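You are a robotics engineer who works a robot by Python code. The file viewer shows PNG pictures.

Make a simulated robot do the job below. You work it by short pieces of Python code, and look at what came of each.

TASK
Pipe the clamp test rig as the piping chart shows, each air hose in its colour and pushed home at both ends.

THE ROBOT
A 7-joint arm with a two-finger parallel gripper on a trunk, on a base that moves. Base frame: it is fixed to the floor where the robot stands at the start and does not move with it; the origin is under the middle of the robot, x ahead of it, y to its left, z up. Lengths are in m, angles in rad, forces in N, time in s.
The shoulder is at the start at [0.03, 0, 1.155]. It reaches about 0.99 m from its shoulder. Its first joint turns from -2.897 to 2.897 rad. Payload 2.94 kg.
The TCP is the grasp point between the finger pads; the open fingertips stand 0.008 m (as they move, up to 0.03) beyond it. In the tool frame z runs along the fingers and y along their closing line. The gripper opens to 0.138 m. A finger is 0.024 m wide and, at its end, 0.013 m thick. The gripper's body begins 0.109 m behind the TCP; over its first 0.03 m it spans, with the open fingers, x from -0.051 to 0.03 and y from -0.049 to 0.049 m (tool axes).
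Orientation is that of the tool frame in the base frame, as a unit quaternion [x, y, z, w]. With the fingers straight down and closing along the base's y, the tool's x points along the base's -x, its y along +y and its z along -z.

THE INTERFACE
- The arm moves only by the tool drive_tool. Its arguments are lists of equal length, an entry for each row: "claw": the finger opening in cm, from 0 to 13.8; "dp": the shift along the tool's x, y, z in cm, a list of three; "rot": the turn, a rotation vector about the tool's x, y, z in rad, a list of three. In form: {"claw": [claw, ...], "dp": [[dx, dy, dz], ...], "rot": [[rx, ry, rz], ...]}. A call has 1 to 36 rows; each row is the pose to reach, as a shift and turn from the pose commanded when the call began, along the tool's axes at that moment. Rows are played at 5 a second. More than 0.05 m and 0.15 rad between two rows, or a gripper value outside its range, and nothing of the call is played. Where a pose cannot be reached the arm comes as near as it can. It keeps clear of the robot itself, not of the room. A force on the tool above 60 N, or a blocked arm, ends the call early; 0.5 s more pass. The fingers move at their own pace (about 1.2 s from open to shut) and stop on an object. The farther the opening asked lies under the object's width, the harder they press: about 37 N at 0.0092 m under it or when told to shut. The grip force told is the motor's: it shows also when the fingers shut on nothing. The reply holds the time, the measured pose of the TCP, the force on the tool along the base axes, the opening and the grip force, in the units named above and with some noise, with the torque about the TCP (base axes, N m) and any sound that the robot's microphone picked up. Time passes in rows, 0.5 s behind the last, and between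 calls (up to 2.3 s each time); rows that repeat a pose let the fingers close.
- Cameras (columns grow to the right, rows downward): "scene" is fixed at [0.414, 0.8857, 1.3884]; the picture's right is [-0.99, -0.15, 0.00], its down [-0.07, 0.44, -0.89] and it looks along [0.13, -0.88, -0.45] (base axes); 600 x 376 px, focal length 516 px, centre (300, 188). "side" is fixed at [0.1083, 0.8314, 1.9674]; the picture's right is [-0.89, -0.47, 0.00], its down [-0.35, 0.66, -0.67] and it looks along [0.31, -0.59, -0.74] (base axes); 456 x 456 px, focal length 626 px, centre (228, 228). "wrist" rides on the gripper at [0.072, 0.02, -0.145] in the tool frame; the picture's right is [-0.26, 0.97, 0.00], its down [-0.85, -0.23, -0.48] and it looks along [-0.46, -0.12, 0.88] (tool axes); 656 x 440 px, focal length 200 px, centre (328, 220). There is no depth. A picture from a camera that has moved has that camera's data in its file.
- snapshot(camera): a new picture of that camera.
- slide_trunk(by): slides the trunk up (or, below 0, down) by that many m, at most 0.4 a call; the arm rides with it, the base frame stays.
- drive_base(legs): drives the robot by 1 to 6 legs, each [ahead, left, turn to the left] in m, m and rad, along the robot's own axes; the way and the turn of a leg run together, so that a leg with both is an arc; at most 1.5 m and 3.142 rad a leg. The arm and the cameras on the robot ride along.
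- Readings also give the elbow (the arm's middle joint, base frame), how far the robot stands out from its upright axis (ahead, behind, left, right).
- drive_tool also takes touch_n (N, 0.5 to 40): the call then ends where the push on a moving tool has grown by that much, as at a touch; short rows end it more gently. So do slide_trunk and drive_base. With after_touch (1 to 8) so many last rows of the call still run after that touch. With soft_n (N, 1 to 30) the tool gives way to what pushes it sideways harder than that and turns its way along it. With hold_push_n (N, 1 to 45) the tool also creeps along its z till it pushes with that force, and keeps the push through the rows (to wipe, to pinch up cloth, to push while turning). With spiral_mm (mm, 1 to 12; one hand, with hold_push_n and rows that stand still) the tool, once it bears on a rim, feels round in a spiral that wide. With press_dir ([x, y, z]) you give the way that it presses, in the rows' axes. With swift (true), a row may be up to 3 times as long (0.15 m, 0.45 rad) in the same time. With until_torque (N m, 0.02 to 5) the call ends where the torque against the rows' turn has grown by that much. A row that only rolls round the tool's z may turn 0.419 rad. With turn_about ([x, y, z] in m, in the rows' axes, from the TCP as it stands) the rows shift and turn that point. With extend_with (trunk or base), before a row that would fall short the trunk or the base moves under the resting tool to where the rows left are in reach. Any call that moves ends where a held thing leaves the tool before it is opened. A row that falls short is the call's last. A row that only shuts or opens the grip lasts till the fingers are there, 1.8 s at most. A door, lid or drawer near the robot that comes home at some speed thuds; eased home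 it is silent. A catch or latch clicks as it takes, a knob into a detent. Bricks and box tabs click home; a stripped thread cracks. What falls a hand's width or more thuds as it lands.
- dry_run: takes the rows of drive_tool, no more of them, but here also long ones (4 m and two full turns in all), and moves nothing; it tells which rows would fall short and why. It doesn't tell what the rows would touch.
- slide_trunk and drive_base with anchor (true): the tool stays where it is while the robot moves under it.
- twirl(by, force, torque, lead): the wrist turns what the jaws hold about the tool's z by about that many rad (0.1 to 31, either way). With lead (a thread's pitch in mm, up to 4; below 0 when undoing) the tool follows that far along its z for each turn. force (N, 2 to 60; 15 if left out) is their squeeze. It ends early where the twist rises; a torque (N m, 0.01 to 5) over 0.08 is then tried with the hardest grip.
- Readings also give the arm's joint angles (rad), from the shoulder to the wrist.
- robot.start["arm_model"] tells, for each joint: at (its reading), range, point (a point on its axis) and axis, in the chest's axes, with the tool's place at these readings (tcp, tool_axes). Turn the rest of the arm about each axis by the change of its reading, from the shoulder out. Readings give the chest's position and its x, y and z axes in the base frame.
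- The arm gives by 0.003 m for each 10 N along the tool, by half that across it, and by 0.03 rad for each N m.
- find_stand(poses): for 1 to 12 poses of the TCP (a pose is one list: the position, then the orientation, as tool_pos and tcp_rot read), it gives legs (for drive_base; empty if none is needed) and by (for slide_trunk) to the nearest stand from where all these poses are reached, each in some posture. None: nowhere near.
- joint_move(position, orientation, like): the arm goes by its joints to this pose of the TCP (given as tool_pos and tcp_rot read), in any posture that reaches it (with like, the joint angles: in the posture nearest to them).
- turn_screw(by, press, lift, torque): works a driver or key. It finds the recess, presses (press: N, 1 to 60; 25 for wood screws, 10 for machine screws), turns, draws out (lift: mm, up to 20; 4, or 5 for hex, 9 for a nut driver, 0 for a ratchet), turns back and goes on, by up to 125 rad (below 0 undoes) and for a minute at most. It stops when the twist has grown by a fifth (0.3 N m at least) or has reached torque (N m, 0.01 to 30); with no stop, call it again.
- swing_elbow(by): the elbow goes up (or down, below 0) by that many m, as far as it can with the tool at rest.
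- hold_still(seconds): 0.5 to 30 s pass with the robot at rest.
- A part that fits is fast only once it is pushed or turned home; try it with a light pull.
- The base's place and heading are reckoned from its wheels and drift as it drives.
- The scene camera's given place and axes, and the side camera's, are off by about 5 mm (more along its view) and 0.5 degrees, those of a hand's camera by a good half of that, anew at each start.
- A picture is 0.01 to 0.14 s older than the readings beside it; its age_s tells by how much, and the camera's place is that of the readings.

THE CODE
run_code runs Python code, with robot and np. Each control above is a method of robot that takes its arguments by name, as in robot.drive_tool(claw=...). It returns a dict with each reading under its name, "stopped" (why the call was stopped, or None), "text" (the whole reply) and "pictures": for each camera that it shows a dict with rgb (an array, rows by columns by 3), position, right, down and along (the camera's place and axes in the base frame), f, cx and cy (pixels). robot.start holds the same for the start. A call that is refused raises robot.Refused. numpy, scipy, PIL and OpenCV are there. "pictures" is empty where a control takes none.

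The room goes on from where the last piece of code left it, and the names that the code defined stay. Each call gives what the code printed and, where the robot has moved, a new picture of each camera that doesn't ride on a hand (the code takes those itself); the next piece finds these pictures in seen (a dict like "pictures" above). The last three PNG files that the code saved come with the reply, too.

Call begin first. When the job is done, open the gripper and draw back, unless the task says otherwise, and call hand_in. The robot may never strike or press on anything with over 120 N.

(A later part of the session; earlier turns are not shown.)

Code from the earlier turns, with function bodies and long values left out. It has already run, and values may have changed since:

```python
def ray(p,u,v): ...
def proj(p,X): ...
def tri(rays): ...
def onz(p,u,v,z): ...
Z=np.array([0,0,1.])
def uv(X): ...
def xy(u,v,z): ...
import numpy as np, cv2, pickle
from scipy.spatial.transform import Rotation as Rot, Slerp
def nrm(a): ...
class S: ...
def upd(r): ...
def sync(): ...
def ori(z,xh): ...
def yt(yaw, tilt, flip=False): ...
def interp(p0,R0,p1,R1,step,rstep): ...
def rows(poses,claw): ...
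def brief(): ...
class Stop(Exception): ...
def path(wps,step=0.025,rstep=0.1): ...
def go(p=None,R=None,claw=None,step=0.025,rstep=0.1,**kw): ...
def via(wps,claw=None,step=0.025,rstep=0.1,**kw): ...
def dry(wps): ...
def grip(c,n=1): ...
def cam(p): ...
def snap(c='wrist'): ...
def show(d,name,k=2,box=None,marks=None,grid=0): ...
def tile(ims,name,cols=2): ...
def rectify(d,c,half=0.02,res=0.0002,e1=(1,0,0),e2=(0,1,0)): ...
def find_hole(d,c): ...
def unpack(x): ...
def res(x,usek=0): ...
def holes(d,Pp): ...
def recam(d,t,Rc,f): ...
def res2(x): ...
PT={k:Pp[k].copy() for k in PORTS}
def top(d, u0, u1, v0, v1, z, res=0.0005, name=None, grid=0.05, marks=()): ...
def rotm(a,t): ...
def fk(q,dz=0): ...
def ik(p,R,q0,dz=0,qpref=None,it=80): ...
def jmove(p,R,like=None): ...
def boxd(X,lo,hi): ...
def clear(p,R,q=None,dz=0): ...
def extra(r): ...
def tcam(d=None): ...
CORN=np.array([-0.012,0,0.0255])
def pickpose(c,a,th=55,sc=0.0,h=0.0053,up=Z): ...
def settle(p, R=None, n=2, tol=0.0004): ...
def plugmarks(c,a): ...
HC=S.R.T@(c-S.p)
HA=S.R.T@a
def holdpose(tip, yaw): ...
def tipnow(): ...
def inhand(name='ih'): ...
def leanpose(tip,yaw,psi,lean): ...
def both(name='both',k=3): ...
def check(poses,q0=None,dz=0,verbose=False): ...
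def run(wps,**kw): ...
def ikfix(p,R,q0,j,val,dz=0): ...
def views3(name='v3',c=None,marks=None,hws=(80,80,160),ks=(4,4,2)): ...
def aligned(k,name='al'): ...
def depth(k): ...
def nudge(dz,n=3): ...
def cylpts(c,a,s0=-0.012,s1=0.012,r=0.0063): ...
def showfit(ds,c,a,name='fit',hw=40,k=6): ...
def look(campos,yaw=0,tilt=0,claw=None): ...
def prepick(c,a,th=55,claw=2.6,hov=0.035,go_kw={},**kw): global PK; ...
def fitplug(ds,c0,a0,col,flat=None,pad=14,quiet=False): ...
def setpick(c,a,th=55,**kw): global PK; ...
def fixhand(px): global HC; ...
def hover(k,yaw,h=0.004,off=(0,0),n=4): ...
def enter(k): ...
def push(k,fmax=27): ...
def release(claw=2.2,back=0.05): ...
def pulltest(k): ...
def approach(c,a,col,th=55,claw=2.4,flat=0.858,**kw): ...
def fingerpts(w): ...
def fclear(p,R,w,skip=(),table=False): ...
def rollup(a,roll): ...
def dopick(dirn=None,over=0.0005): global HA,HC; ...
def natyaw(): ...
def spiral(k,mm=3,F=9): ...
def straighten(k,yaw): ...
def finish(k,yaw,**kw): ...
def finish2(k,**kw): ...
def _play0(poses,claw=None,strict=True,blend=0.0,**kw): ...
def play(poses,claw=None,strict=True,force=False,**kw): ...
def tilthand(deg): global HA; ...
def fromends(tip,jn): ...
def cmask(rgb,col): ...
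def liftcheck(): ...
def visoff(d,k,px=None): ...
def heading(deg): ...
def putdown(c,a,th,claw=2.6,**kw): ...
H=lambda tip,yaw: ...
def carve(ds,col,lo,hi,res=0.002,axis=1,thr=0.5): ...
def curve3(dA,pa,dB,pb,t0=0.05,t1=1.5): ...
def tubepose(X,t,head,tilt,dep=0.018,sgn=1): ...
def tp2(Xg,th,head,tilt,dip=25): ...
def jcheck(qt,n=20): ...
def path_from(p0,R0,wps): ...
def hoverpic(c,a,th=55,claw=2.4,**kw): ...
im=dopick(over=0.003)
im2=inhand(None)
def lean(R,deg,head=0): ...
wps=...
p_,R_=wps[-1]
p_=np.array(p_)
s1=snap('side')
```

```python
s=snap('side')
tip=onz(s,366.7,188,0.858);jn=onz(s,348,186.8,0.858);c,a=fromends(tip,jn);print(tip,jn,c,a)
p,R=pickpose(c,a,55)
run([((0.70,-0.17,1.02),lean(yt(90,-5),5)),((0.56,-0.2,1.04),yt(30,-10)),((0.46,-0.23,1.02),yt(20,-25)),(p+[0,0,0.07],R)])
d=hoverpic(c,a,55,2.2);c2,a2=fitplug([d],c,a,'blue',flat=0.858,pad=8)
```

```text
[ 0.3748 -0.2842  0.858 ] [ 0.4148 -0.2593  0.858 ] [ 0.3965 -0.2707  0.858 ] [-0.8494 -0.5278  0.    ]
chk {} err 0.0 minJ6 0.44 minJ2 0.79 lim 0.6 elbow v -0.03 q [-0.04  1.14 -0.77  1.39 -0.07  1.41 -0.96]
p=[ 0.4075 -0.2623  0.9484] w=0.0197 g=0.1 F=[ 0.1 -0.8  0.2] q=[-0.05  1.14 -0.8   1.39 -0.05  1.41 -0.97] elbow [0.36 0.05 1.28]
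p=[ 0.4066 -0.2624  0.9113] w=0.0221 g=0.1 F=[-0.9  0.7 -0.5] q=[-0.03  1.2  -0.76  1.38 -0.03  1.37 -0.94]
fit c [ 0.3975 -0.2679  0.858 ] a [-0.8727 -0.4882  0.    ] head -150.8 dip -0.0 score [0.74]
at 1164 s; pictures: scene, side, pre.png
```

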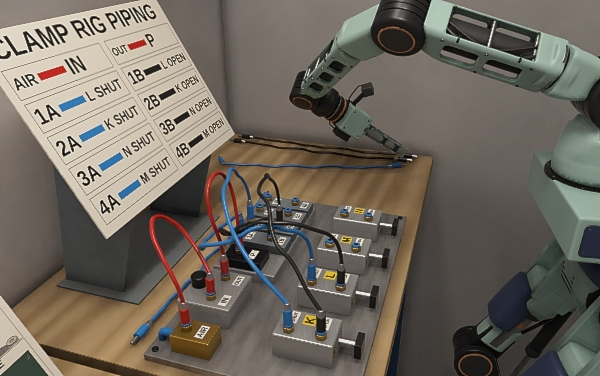

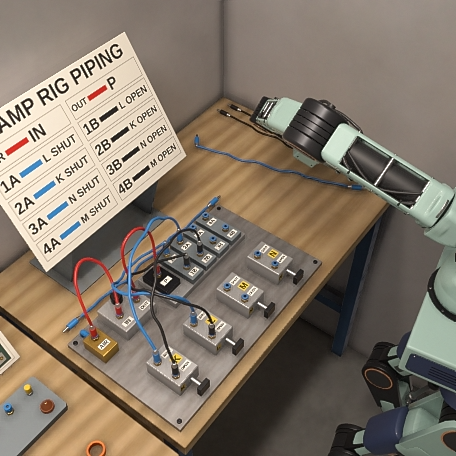

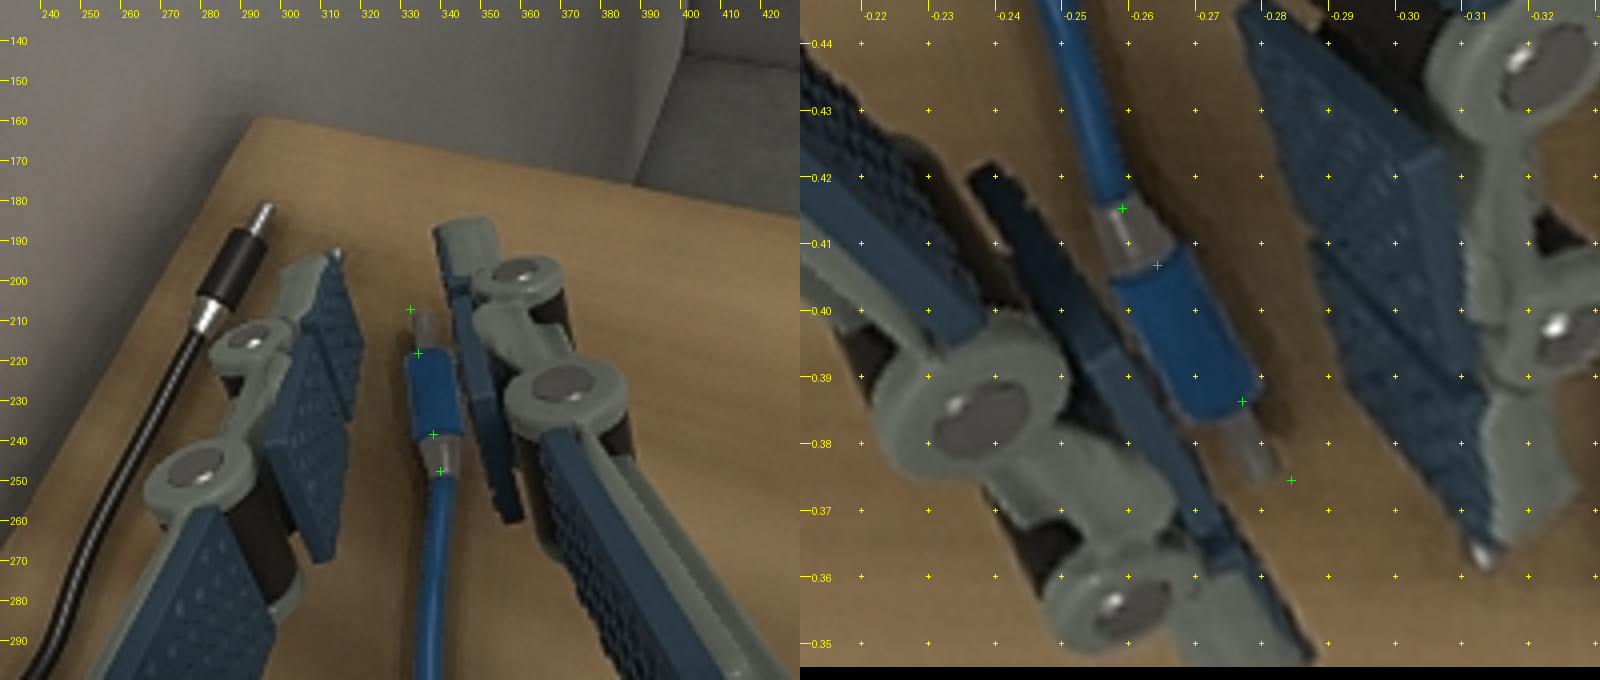

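```python
setpick(np.array([0.3962,-0.2686,0.858]),heading(-151),55)
im=dopick(over=0.003); liftcheck(); print(brief())
im2=inhand(None)
run([((0.43,-0.24,1.02),yt(20,-30)),((0.46,-0.21,1.17),yt(10,-15)),((0.45,-0.17,1.31),yt(0,-8)),((0.46,-0.06,1.31),yt(-45,-8))])
upd(robot.hold_still(seconds=2))
tile([im,im2,inhand(None)],'ih',3)
ds=views3('v3',np.array([0.56,-0.15,0.92]),hws=(80,80,160),ks=(4,4,2))
```

```text
down [ 0.0018 -0.0022 -0.0005]
p=[ 0.4102 -0.264   0.8766] w=0.0132 g=36.5 F=[-0.1 -0.3  0.2] q=[ 0.02  1.28 -0.73  1.3   0.    1.39 -0.89]
in hand [-0.0068  0.0028  0.0225] [ 0.5765 -0.0012  0.8171]
p=[ 0.409  -0.2639  0.89  ] w=0.0132 g=37.2 F=[ 0.5  1.  -0.4] q=[ 0.01  1.25 -0.74  1.31 -0.01  1.4  -0.9 ]
chk {} err 0.0 minJ6 1.38 minJ2 0.39 lim 0.08 elbow v 0.01 q [-0.32  0.39 -1.05  1.15  0.39  1.91  0.34]
  >> stopped in row 7: the held thing left the tool; the commanded pose is now the measured one
Traceback (most recent call last):
  File "code140", line 4, in <module>
    run([((0.43,-0.24,1.02),yt(20,-30)),((0.46,-0.21,1.17),yt(10,-15)),((0.45,-0.17,1.31),yt(0,-8)),((0.46,-0.06,1.31),yt(-45,-8))])
    ~~~^^^^^^^^^^^^^^^^^^^^^^^^^^^^^^^^^^^^^^^^^^^^^^^^^^^^^^^^^^^^^^^^^^^^^^^^^^^^^^^^^^^^^^^^^^^^^^^^^^^^^^^^^^^^^^^^^^^^^^^^^^^^^
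  File "code30", line 10, in run
    check(path(wps),verbose=True);r=via(wps,**kw);print(brief(),'elbow',np.round(uv(S.r['elbow']),2));return r
                                    ~~~^^^^^^^^^^
  File "code69", line 34, in play
    r=_play0(poses[i:i+15],None,strict,blend=0.4)
  File "code69", line 16, in _play0
    if strict: raise Stop(str(r['stopped'])+' '+brief())
               ^^^^^^^^^^^^^^^^^^^^^^^^^^^^^^^^^^^^^^^^^
Stop: stopped in row 7: the held thing left the tool; the commanded pose is now the measured one p=[ 0.4248 -0.2418  1.0044] w=0.0 g=29.6 F=[-0.5 -0.5  0. ] q=[ 0.02  0.84 -0.77  1.47  0.1   1.37 -0.95]
at 1173 s; pictures: scene, side
```

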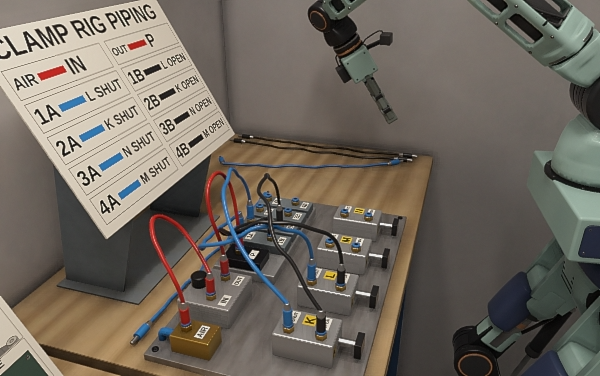

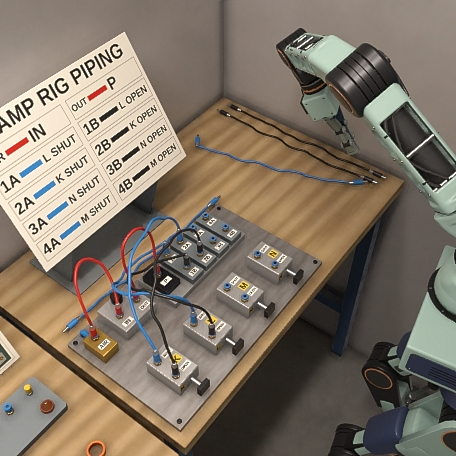

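```python
tile([im,im2],'ih',2)
d1=look((0.47,-0.26,1.08),10,-25,claw=2.2)
tile([show(d1,None,3,(200,80,460,300)),top(d1,0.32,0.48,-0.37,-0.19,0.858,0.00025,grid=0.02)],'lk')
print(CORN)
```

```text
[-0.012   0.      0.0255]
at 1175 s; pictures: scene, side, ih.png, lk.png
```

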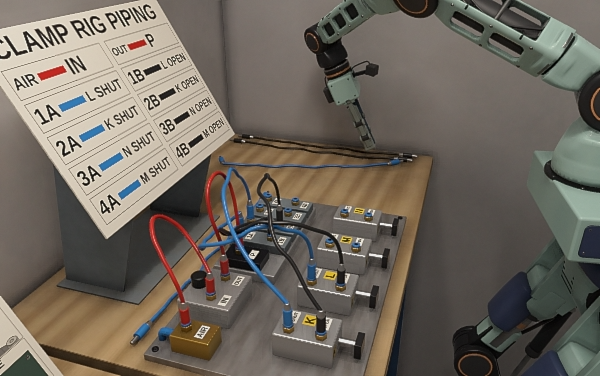

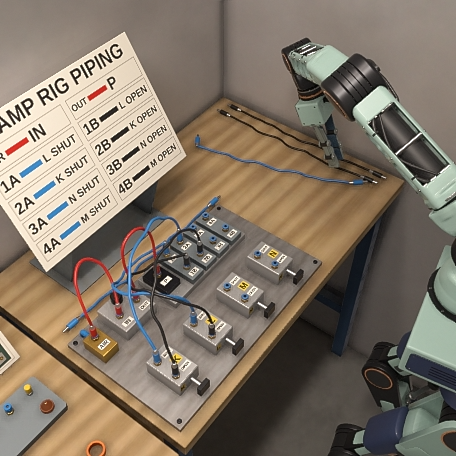

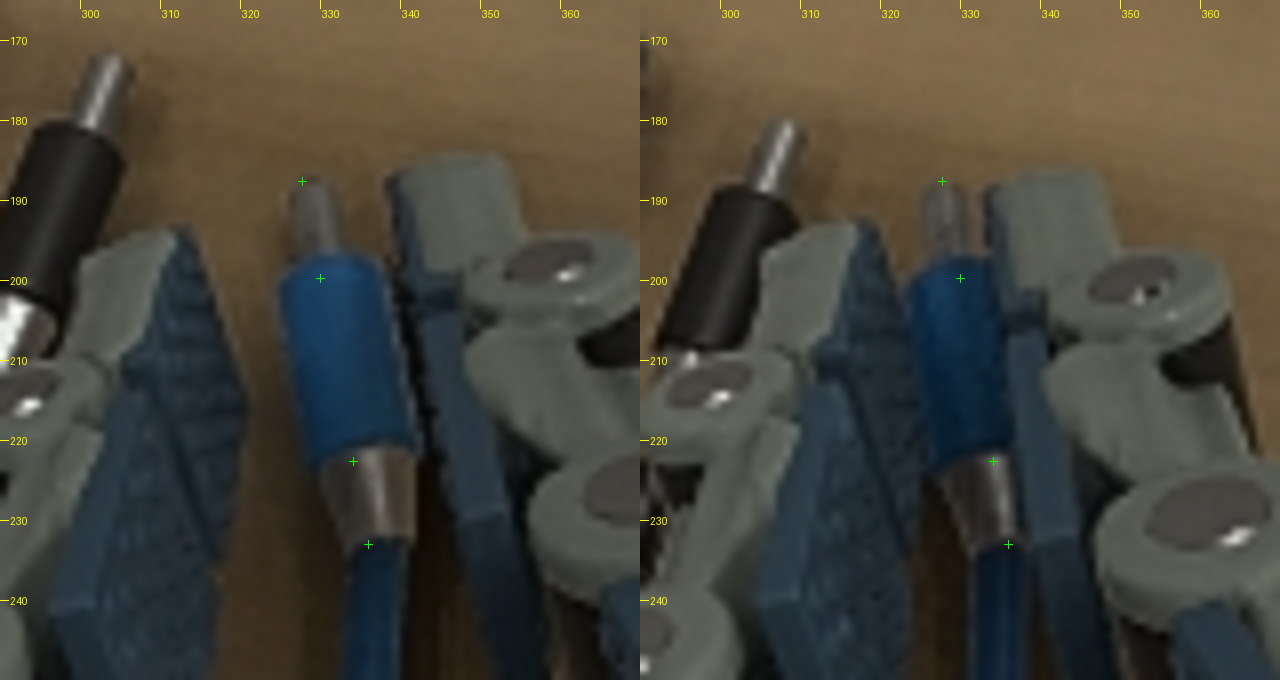

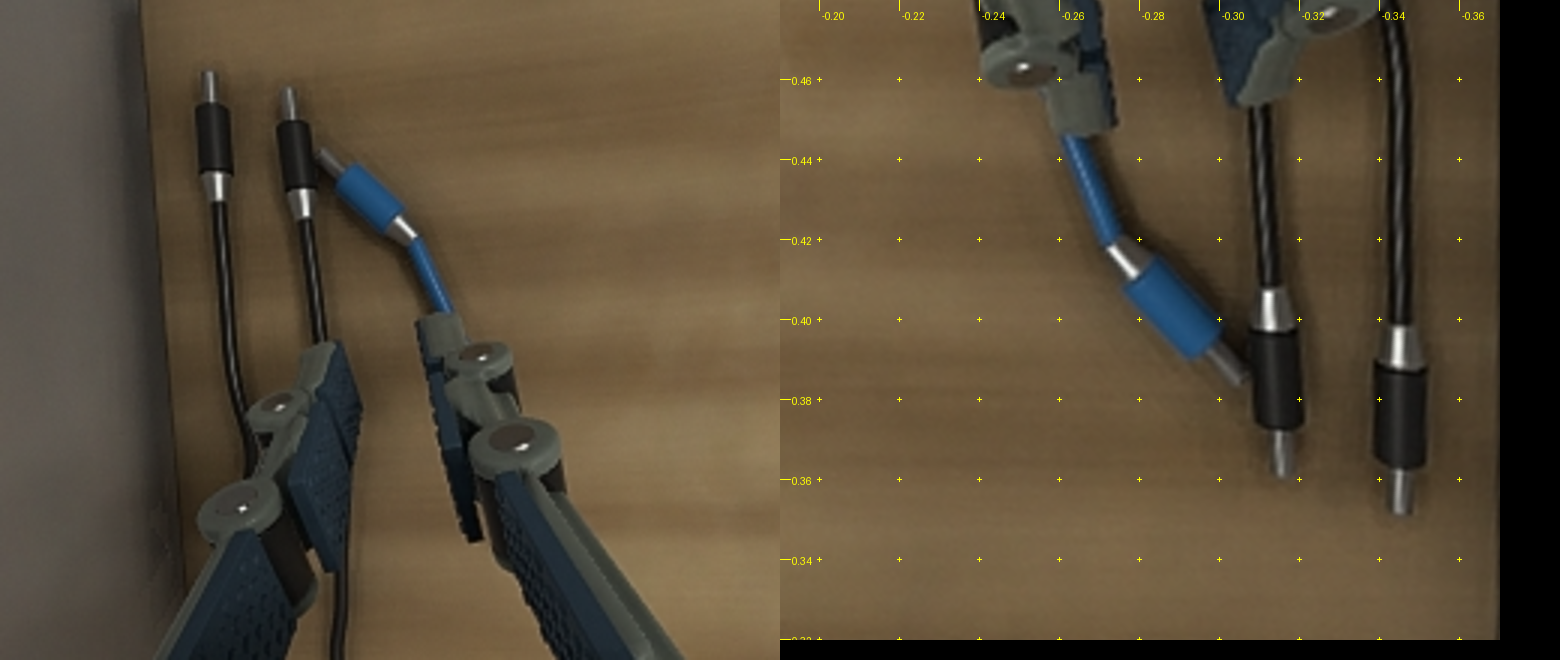

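```python
R=yt(0,0)
run([((0.465,-0.284,0.94),R)]);go(claw=0.4);go((0.465,-0.284,0.888),R,step=0.008,touch_n=3,strict=False)
go((0.465,-0.284,0.8792),R,step=0.002,touch_n=3,strict=False);print(brief())
go(S.cp+[0.0,0.09,0],step=0.004,touch_n=4,strict=False);print(brief())
go(S.cp+[0,-0.008,0.0],step=0.005,force=True);go(S.cp+[0,0,0.07],step=0.015)
d1=look((0.47,-0.21,1.08),10,-20,claw=2.2)
tile([show(d1,None,3,(200,80,460,300)),top(d1,0.34,0.50,-0.33,-0.15,0.858,0.00025,grid=0.02)],'lk')
```

```text
chk {'wall': 0.041} err 0.0 minJ6 0.92 minJ2 0.73 lim 0.74 elbow v -0.05 q [ 0.29  0.73 -0.64  1.67  0.52  0.92 -0.97]
p=[ 0.4647 -0.2845  0.9405] w=0.0219 g=0.0 F=[-0.  -0.5  0.2] q=[ 0.28  0.73 -0.66  1.68  0.54  0.92 -0.98] elbow [ 0.29 -0.05  1.4 ]
p=[ 0.4643 -0.2849  0.8774] w=0.0041 g=0.0 F=[-0.7 -0.   0.1] q=[ 0.34  0.83 -0.58  1.69  0.6   0.81 -1.03]
p=[ 0.4646 -0.2609  0.8775] w=0.0041 g=0.1 F=[ 0.2  0.  -0.4] q=[ 0.28  0.81 -0.59  1.74  0.61  0.79 -1.01]
at 1187 s; pictures: scene, side, lk.png
```

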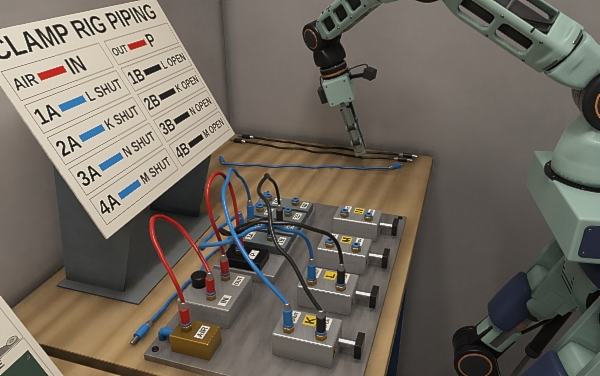

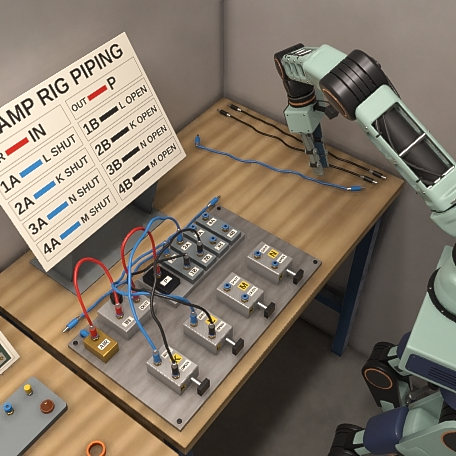

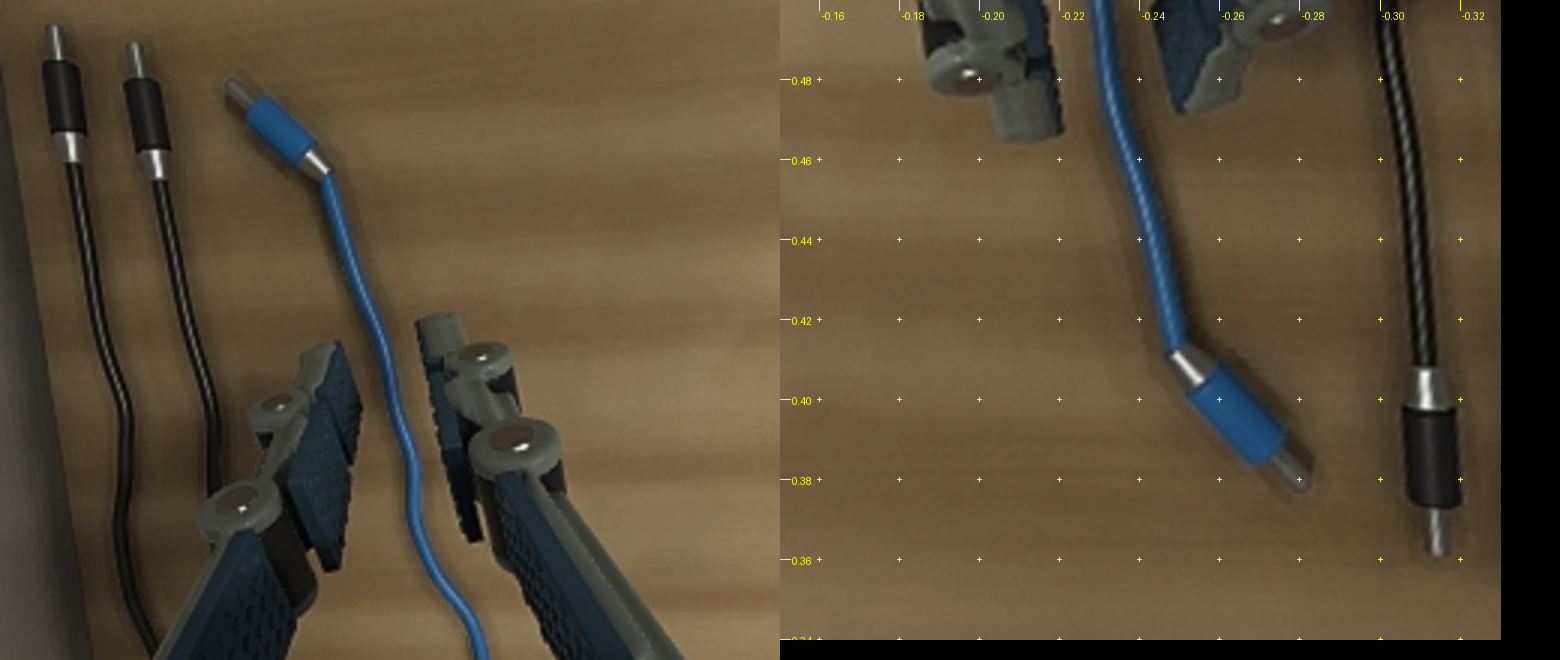

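```python
c=np.array([0.3962,-0.264,0.858]);a=heading(-137)
p,R=pickpose(c,a,50)
run([(p+[0,0,0.06],R)])
d=hoverpic(c,a,50,2.2);c2,a2=fitplug([d],c,a,'blue',flat=0.858,pad=8)
```

```text
chk {} err 0.0 minJ6 1.15 minJ2 0.96 lim 0.74 elbow v 0.0 q [-0.14  1.02 -0.78  1.61 -0.11  1.15 -1.01]
p=[ 0.4066 -0.2552  0.9388] w=0.0218 g=0.0 F=[-1.   0.6 -0.4] q=[-0.14  1.03 -0.78  1.61 -0.11  1.16 -1.02] elbow [0.34 0.08 1.32]
p=[ 0.4049 -0.2574  0.9119] w=0.0218 g=0.0 F=[ 0.5 -0.4  0.1] q=[-0.13  1.07 -0.76  1.6  -0.1   1.12 -1.  ]
fit c [ 0.3972 -0.2636  0.858 ] a [-0.7302 -0.6833  0.    ] head -136.9 dip -0.0 score [0.76]
at 1191 s; pictures: scene, side, pre.png
```

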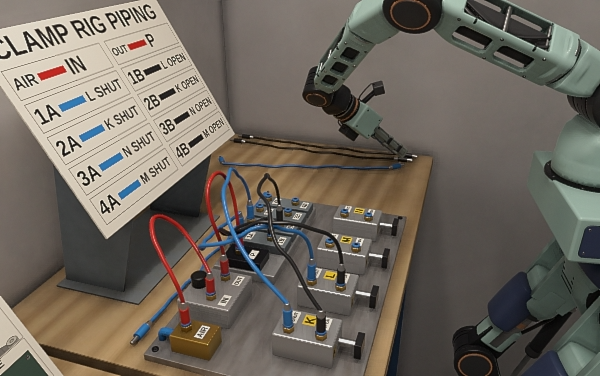

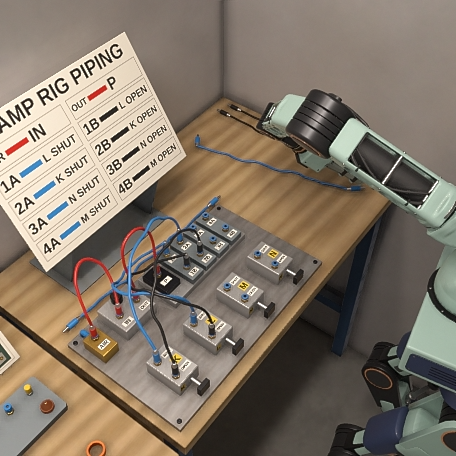

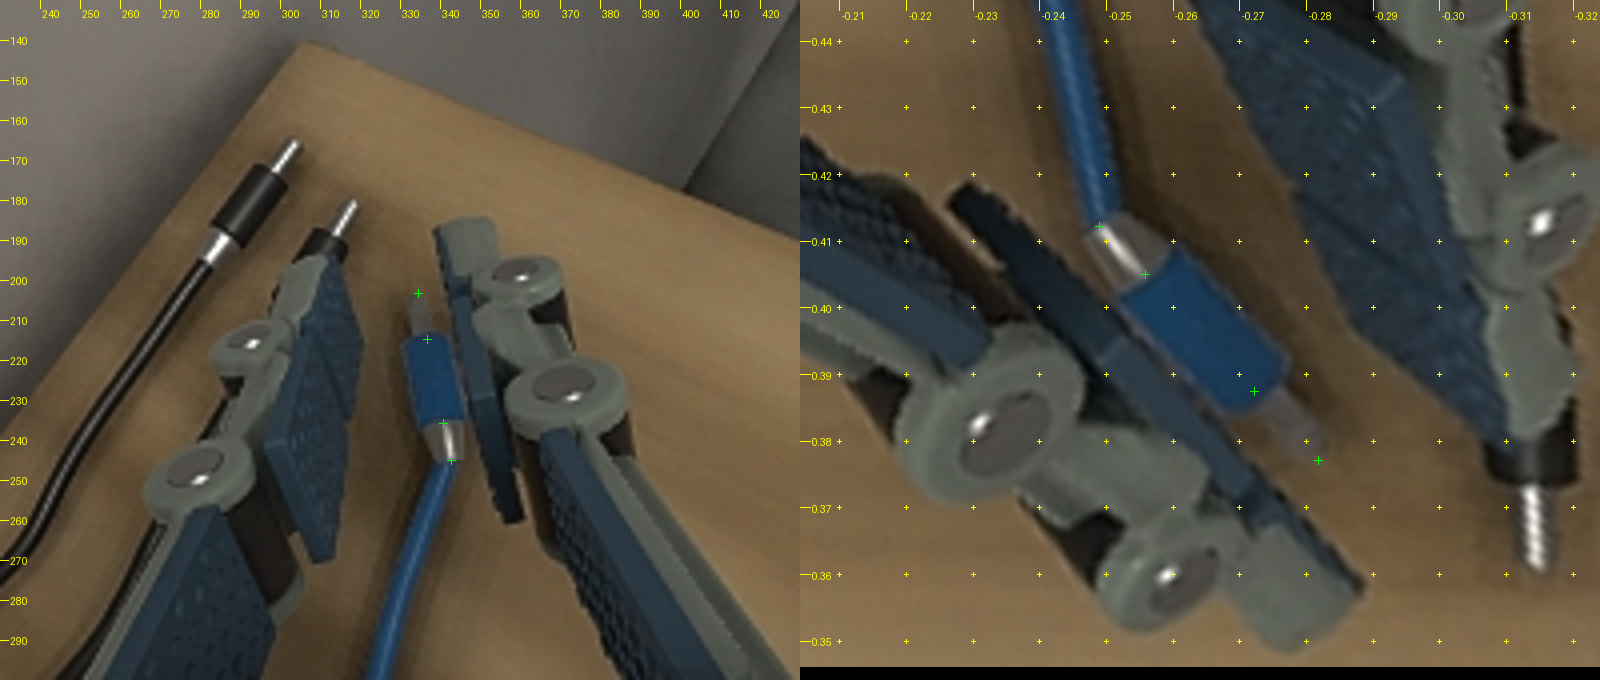

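```python
setpick(np.array([0.3966,-0.2642,0.858]),heading(-136.5),50)
im=dopick(over=0.004); liftcheck(); print(brief())
ims=[im,inhand(None)]
for dz in (0.02,0.03,0.04):
    go(S.cp+[0.004,0.006,dz],step=0.005);upd(robot.hold_still(seconds=1));print(brief());ims.append(inhand(None))
tile(ims,'ih',3)
```

```text
down [ 0.0001  0.0012 -0.0006]
p=[ 0.4053 -0.2549  0.8776] w=0.0131 g=37.0 F=[ 0.4 -0.3 -0.2] q=[-0.11  1.14 -0.72  1.58 -0.08  1.09 -0.97]
in hand [-0.0068 -0.0008  0.0223] [ 0.6447 -0.0013  0.7644]
p=[ 0.4044 -0.255   0.8891] w=0.0131 g=36.9 F=[0.2 0.3 0.1] q=[-0.12  1.11 -0.73  1.59 -0.09  1.09 -0.97]
p=[ 0.4091 -0.2526  0.9097] w=0.0131 g=36.9 F=[0.1 0.  0.4] q=[-0.13  1.08 -0.74  1.58 -0.1   1.13 -0.98]
p=[ 0.4137 -0.2429  0.9396] w=0.0131 g=37.2 F=[ 0.4  0.3 -0.2] q=[-0.15  1.02 -0.75  1.59 -0.12  1.18 -0.99]
p=[ 0.4163 -0.2377  0.9806] w=0.0131 g=37.2 F=[0.1 0.1 0.1] q=[-0.17  0.95 -0.78  1.58 -0.16  1.25 -1.01]
at 1207 s; pictures: scene, side, ih.png
```

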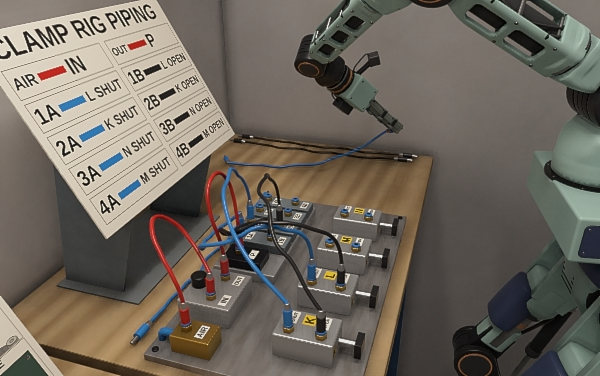

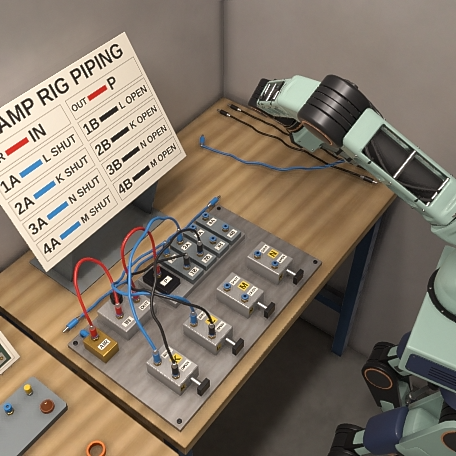

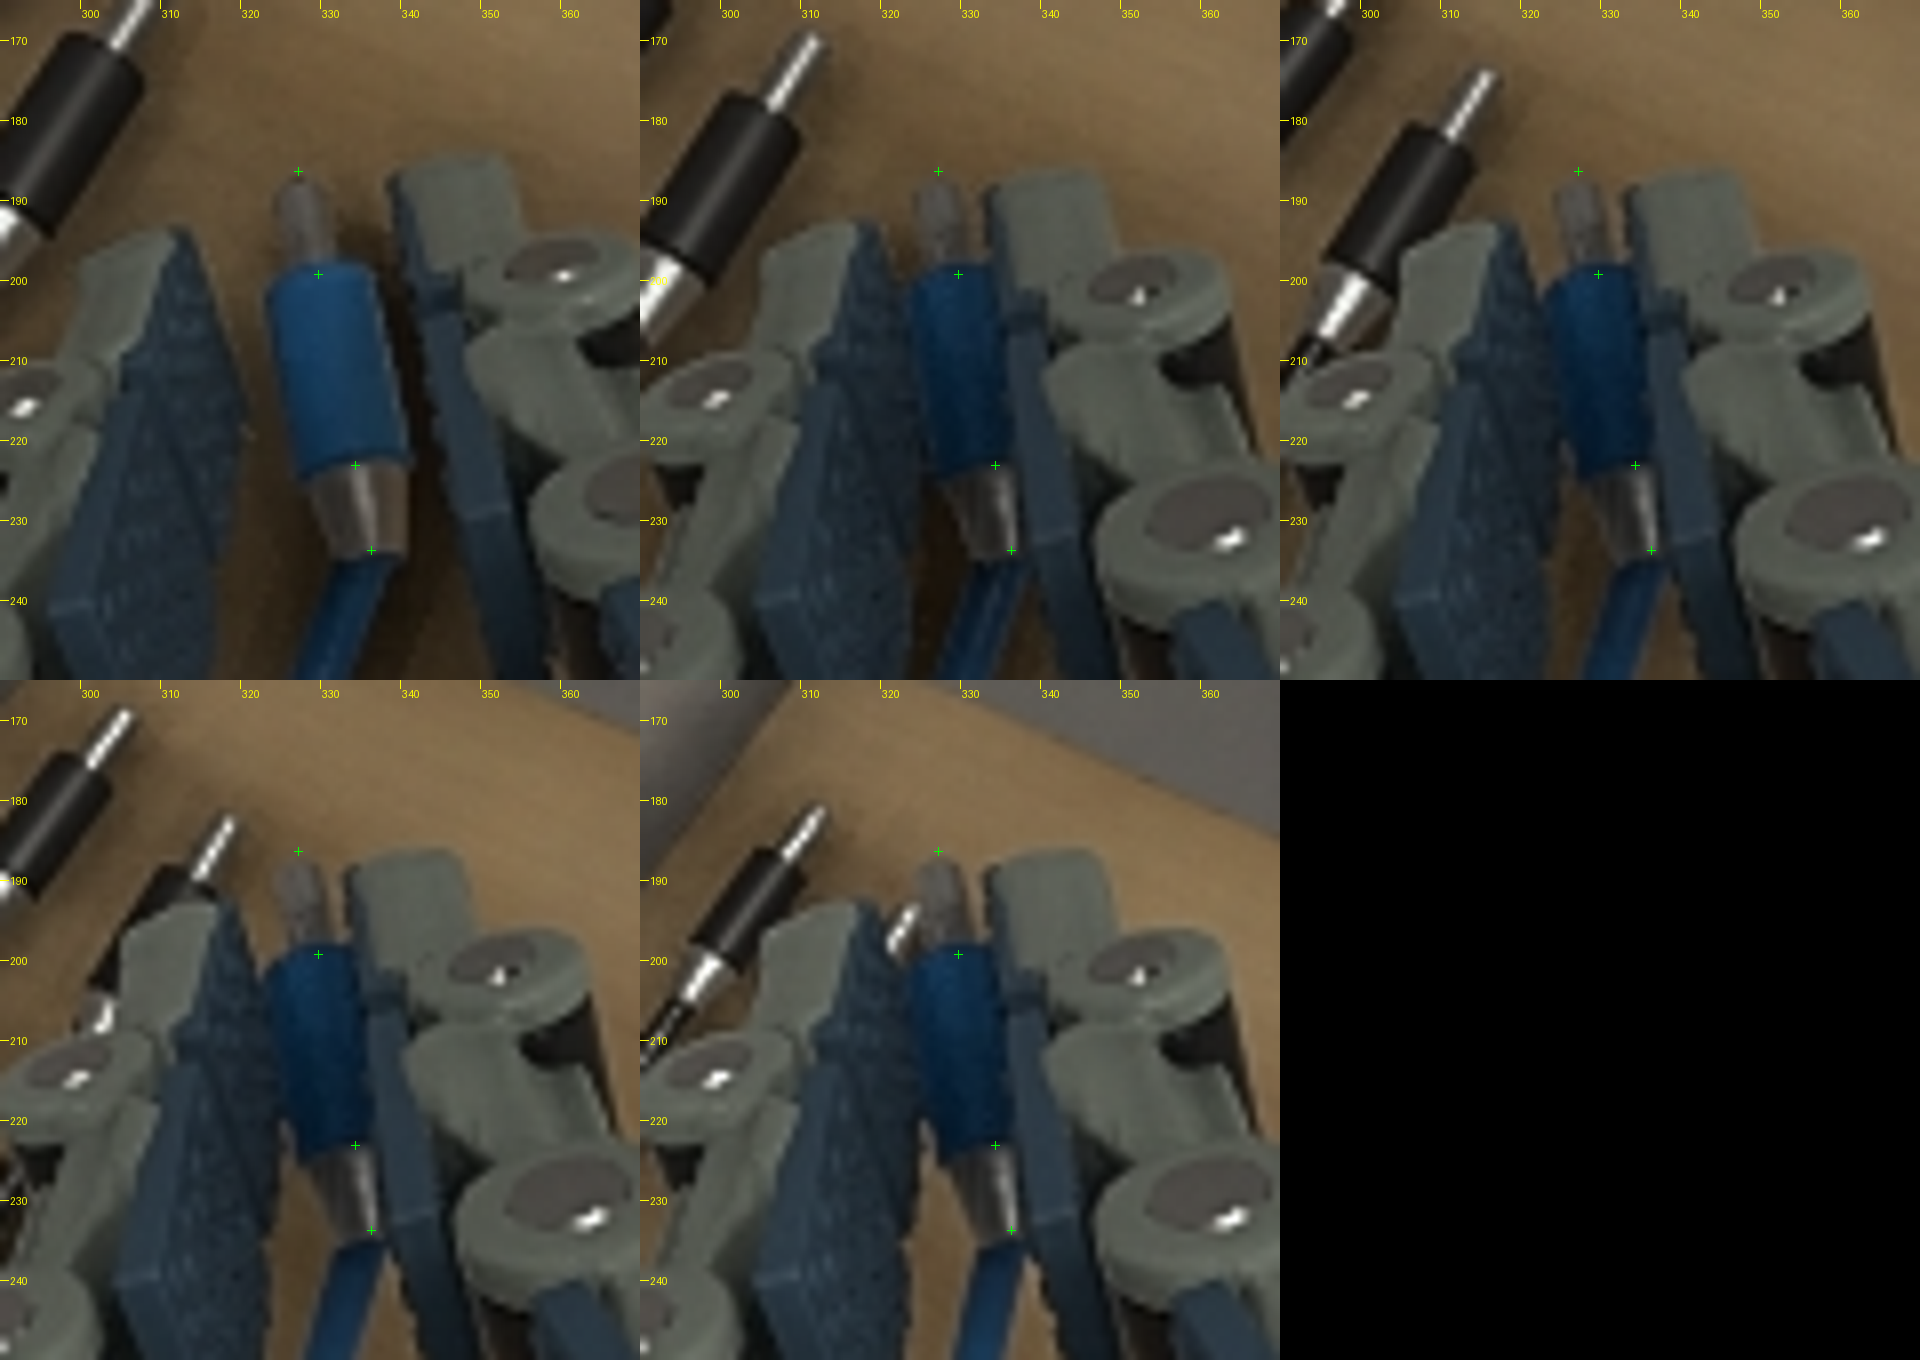

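```python
fixhand((327.2,187.5))
run([((0.44,-0.22,1.05),yt(25,-30)),((0.47,-0.20,1.17),yt(10,-15)),((0.47,-0.16,1.27),yt(-10,-5))],step=0.012,rstep=0.05)
upd(robot.hold_still(seconds=1));inhand('ih')
```

```text
HC [-0.0076  0.0002  0.0219]
chk {} err 0.0 minJ6 1.29 minJ2 0.44 lim 0.24 elbow v 0.01 q [-0.08  0.44 -0.93  1.17  0.31  1.77 -0.43]
p=[ 0.4696 -0.16    1.2703] w=0.0131 g=36.3 F=[ 0.1 -1.  -0.4] q=[-0.09  0.44 -0.94  1.18  0.32  1.77 -0.44] elbow [0.2  0.02 1.47]
at 1215 s; pictures: scene, side, ih.png
```

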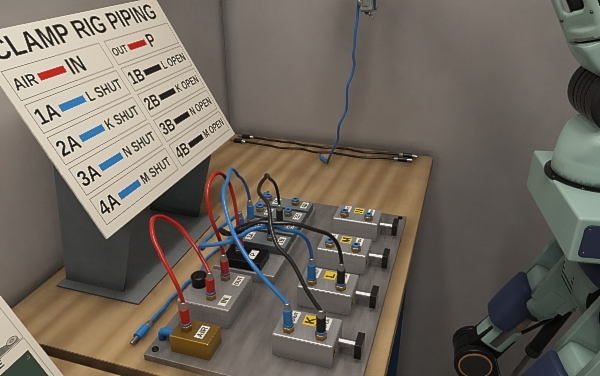

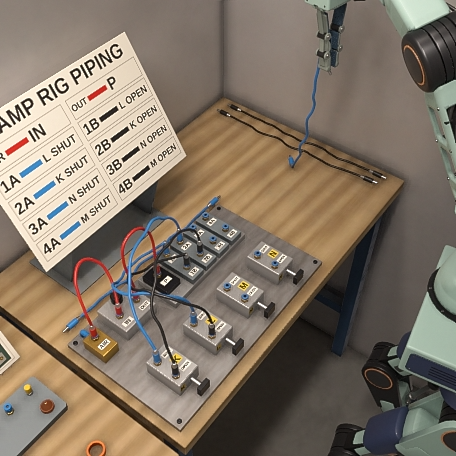

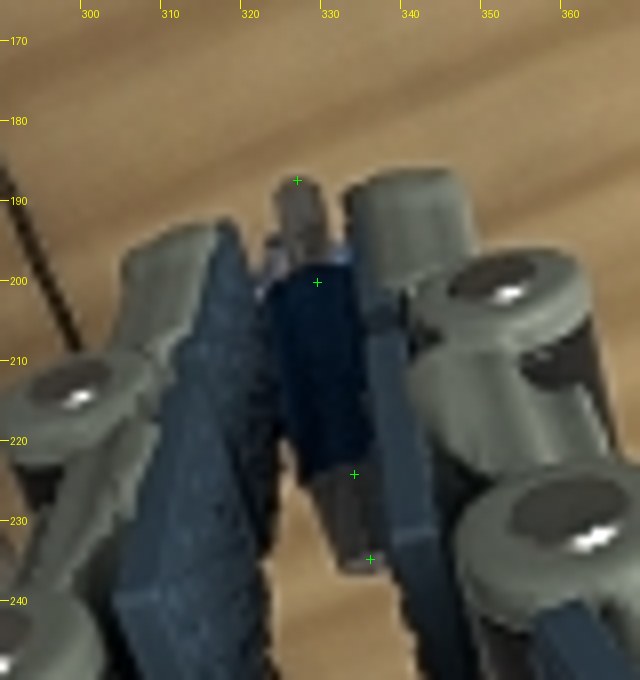

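```python
yaw=-28
H=lambda tip,yaw: holdpose(np.array(tip),yaw)
pe,Re=holdpose(PT['MS']+[0,0,0.004],yaw);print(fclear(pe,Re,0.022,skip=('MS',)))
wps=[((0.49,-0.08,1.23),yt(-40,0)),((0.49,0.02,1.16),yt(-50,10)),((0.47,0.11,1.09),yt(-42,25)),H((0.452,0.185,0.99),yaw),H(PT['MS']+[0,0,0.03],yaw)]
for i in range(1,len(wps)+1): check(path(wps[:i]),verbose=True)
check(path(wps+[(pe,Re)]),verbose=True)
```

```text
(0.0241, 'MO', 0.9298)
chk {} err 0.0 minJ6 1.54 minJ2 0.37 lim 0.28 elbow v 0.03 q [-0.43  0.37 -1.06  1.41  0.32  1.54  0.25]
chk {} err 0.0 minJ6 1.17 minJ2 0.29 lim 0.28 elbow v 0.03 q [-0.91  0.3  -1.15  1.73  0.16  1.17  0.77]
chk {} err 0.0 minJ6 0.8 minJ2 0.27 lim 0.28 elbow v 0.03 q [-1.35  0.34 -1.22  2.01 -0.08  0.8   1.14]
chk {} err 0.0 minJ6 0.46 minJ2 0.27 lim 0.28 elbow v 0.03 q [-1.7   0.6  -1.25  2.22 -0.2   0.46  1.41]
chk {} err 0.0 minJ6 0.4 minJ2 0.27 lim 0.28 elbow v 0.03 q [-1.64  0.72 -1.12  2.2  -0.13  0.4   1.46]
chk {'rig': 0.054} err 0.0 minJ6 0.35 minJ2 0.27 lim 0.28 elbow v 0.03 q [-1.6   0.77 -1.06  2.2  -0.1   0.35  1.48]
at 1215 s; pictures: none, as the robot has not moved
```

```python
run(wps,step=0.013,rstep=0.055)
hover('MS',yaw);d=aligned('MS');e=visoff(d,'MS');both('b1',2)
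```

```text
chk {} err 0.0 minJ6 0.4 minJ2 0.27 lim 0.28 elbow v 0.03 q [-1.64  0.72 -1.12  2.2  -0.13  0.4   1.46]
p=[0.4285 0.2181 0.9819] w=0.0131 g=36.9 F=[ 0.8 -0.5 -0.1] q=[-1.65  0.75 -1.14  2.19 -0.04  0.4   1.39] elbow [0.   0.26 1.4 ]
hover tip-port [ 0.5 -1.9  4. ] mm axis [-0.2 -0.2] F=[-1.3 -0.   0.4]
hole contrast 51.1
vis offset mm [-0.1 -0.3]
at 1228 s; pictures: scene, side, al.png, b1.png
```

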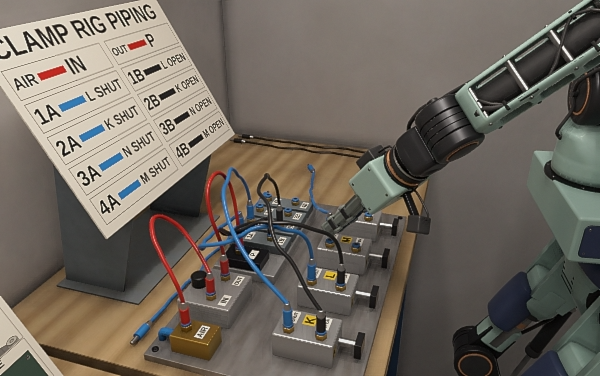

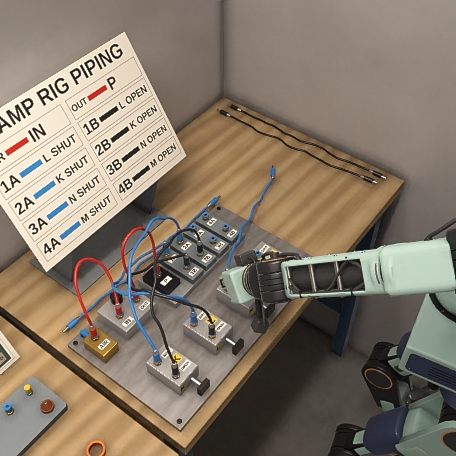

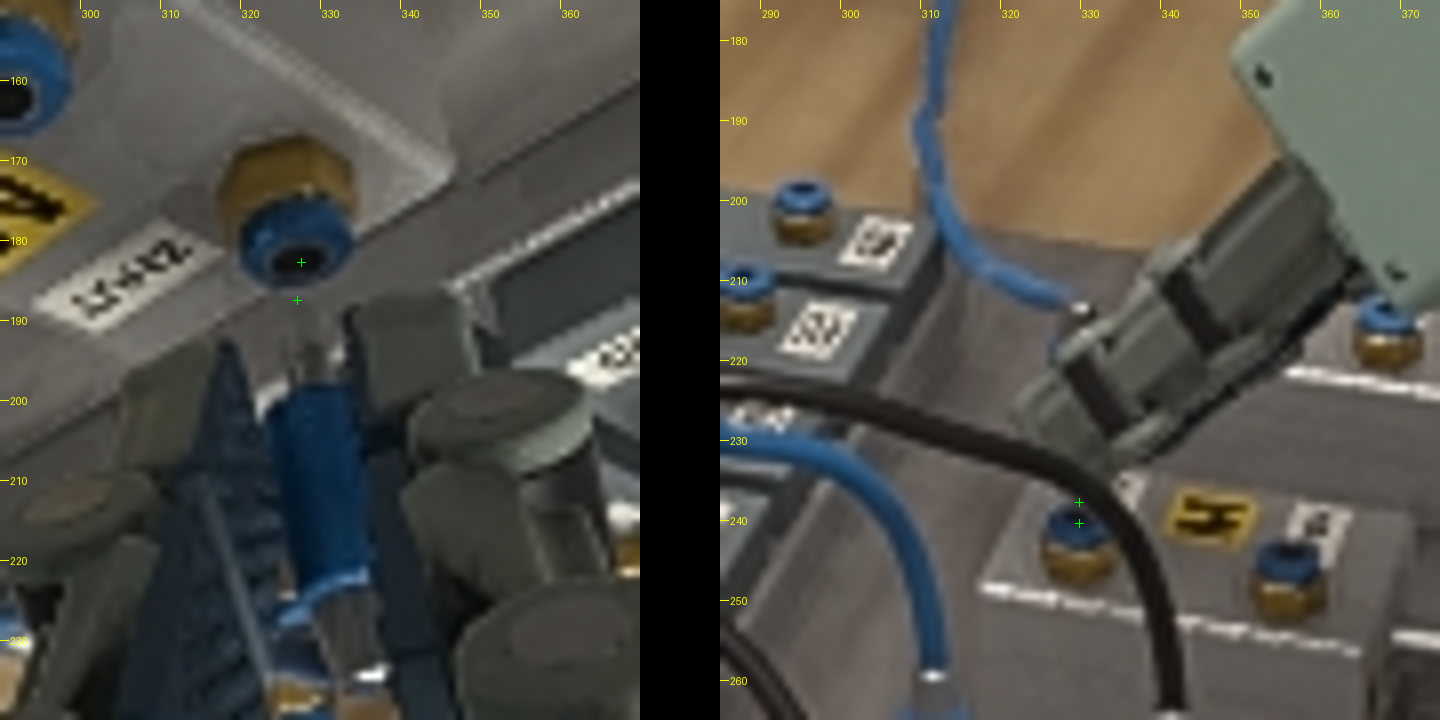

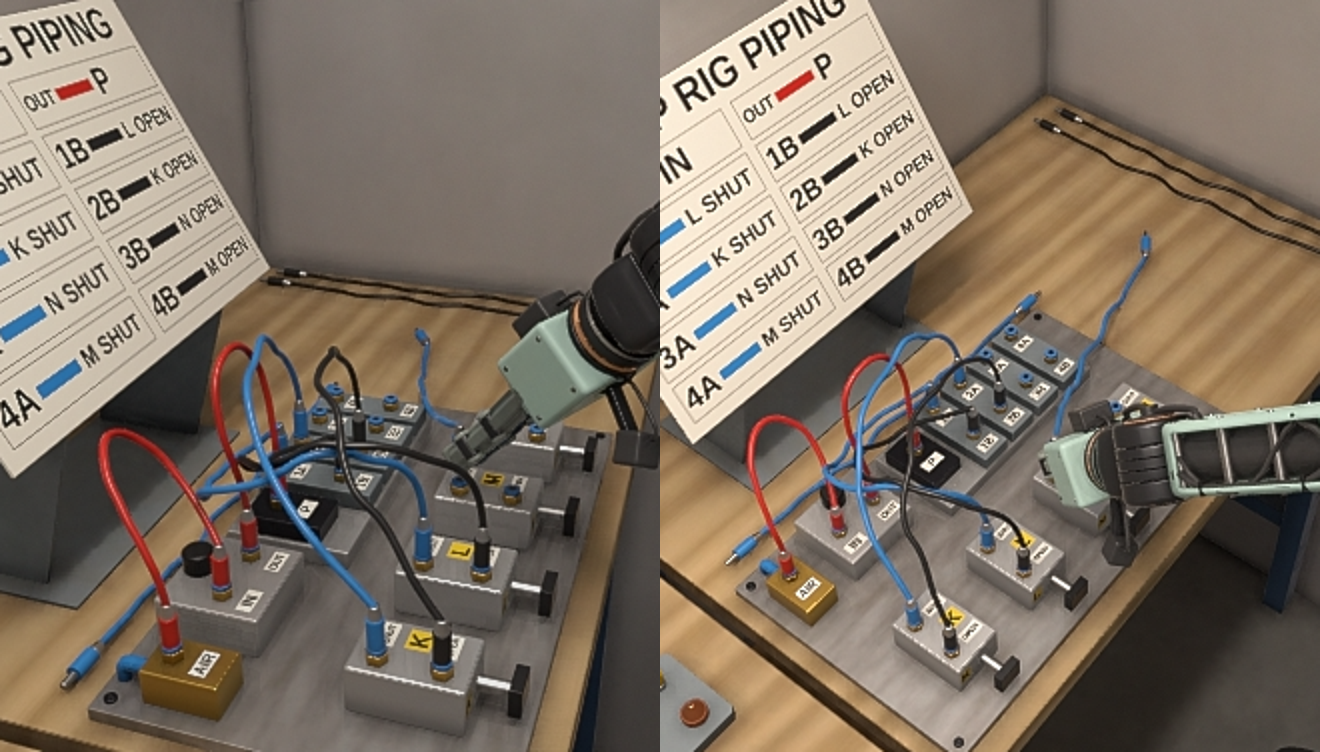

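```python
hover('MS',yaw,off=(0,-0.0003))
ok=finish('MS',yaw); print(ok,brief())
d=snap();show(d,'lk',3,(200,80,460,300))
```

```text
hover tip-port [ 0.1 -0.6  3.2] mm axis [-0.1 -0.3] F=[-0.7  0.4  0.1]
enter tip-port [ 0.2 -1.  -1.4] mm axis [-0.1 -0.2] F=[0.2 0.9 0.3]
ON RIM
spiral tip-port [ -0.9   0.9 -10. ] mm axis [ 1.1 -1.8] F=[-3.1 -1.5 -0.1] the tool went since the first touch: [-0.0011, 0.0037, -0.0091] | stopped in row 3: it sank and bears again, or is held from two sides; the commanded pose is now the measured one stopped in row 3: it sank and bears again, or is held from two sides; the commanded pose is now the measured one
straight tip-port [-1.3  0.3 -9.5] mm axis [0.4 0.1] F=[-1.1 -0.8  0.2]
   tip-port [ -1.3   0.6 -14.2] mm axis [ 0.8 -0.2] F=[-3.  -2.2 11.7] heard: snap
bottom tip-port [ -0.1   1.6 -15.2] mm axis [ 1.1 -0.2] F=[-2.2 -1.9 18.6] SNAP
pull [-0.57, 0.11, -4.1] moved -0.3 
reseat tip-port [ -0.8   1.1 -15.6] mm axis [0.6 0.1] F=[-1.5 -0.3 15.5] 
MS done
True p=[0.3999 0.2327 0.9762] w=0.0216 g=0.0 F=[ 0.7 -0.3  0.4] q=[-1.75  0.77 -1.15  2.22 -0.    0.43  1.44]
at 1247 s; pictures: scene, side, lk.png
```

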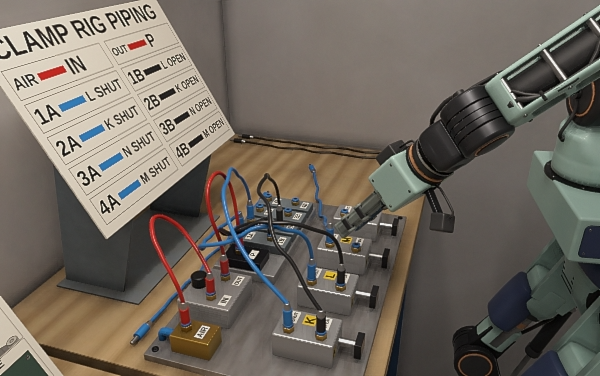

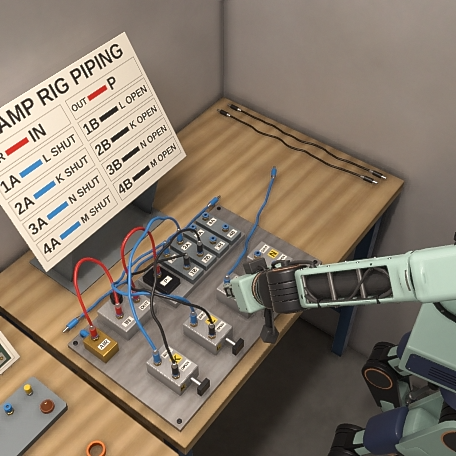

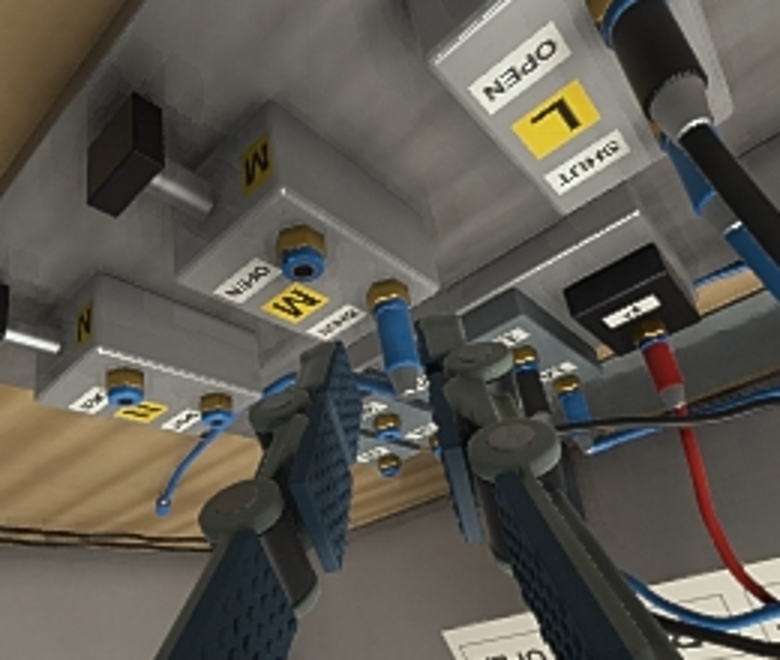

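```python
run([((0.39,0.22,1.05),yt(-30,35)),((0.47,0.08,1.10),yt(-20,10)),((0.55,-0.12,1.05),yt(40,0))])
s=snap('side');d1=snap()
tile([show(s,None,8,(245,150,305,200),grid=10),top(d1,0.50,0.68,-0.28,-0.10,0.858,0.0004,grid=0.02)],'lk')
```

```text
chk {} err 0.0 minJ6 0.48 minJ2 0.19 lim 0.35 elbow v 0.04 q [-0.09  0.6  -0.7   1.53  0.41  1.16 -1.23]
p=[ 0.5518 -0.1207  1.0492] w=0.0216 g=0.0 F=[-0.   0.2 -0.5] q=[ 0.    0.58 -0.57  1.51  0.33  1.15 -1.18] elbow [0.25 0.02 1.44]
at 1253 s; pictures: scene, side, lk.png
```

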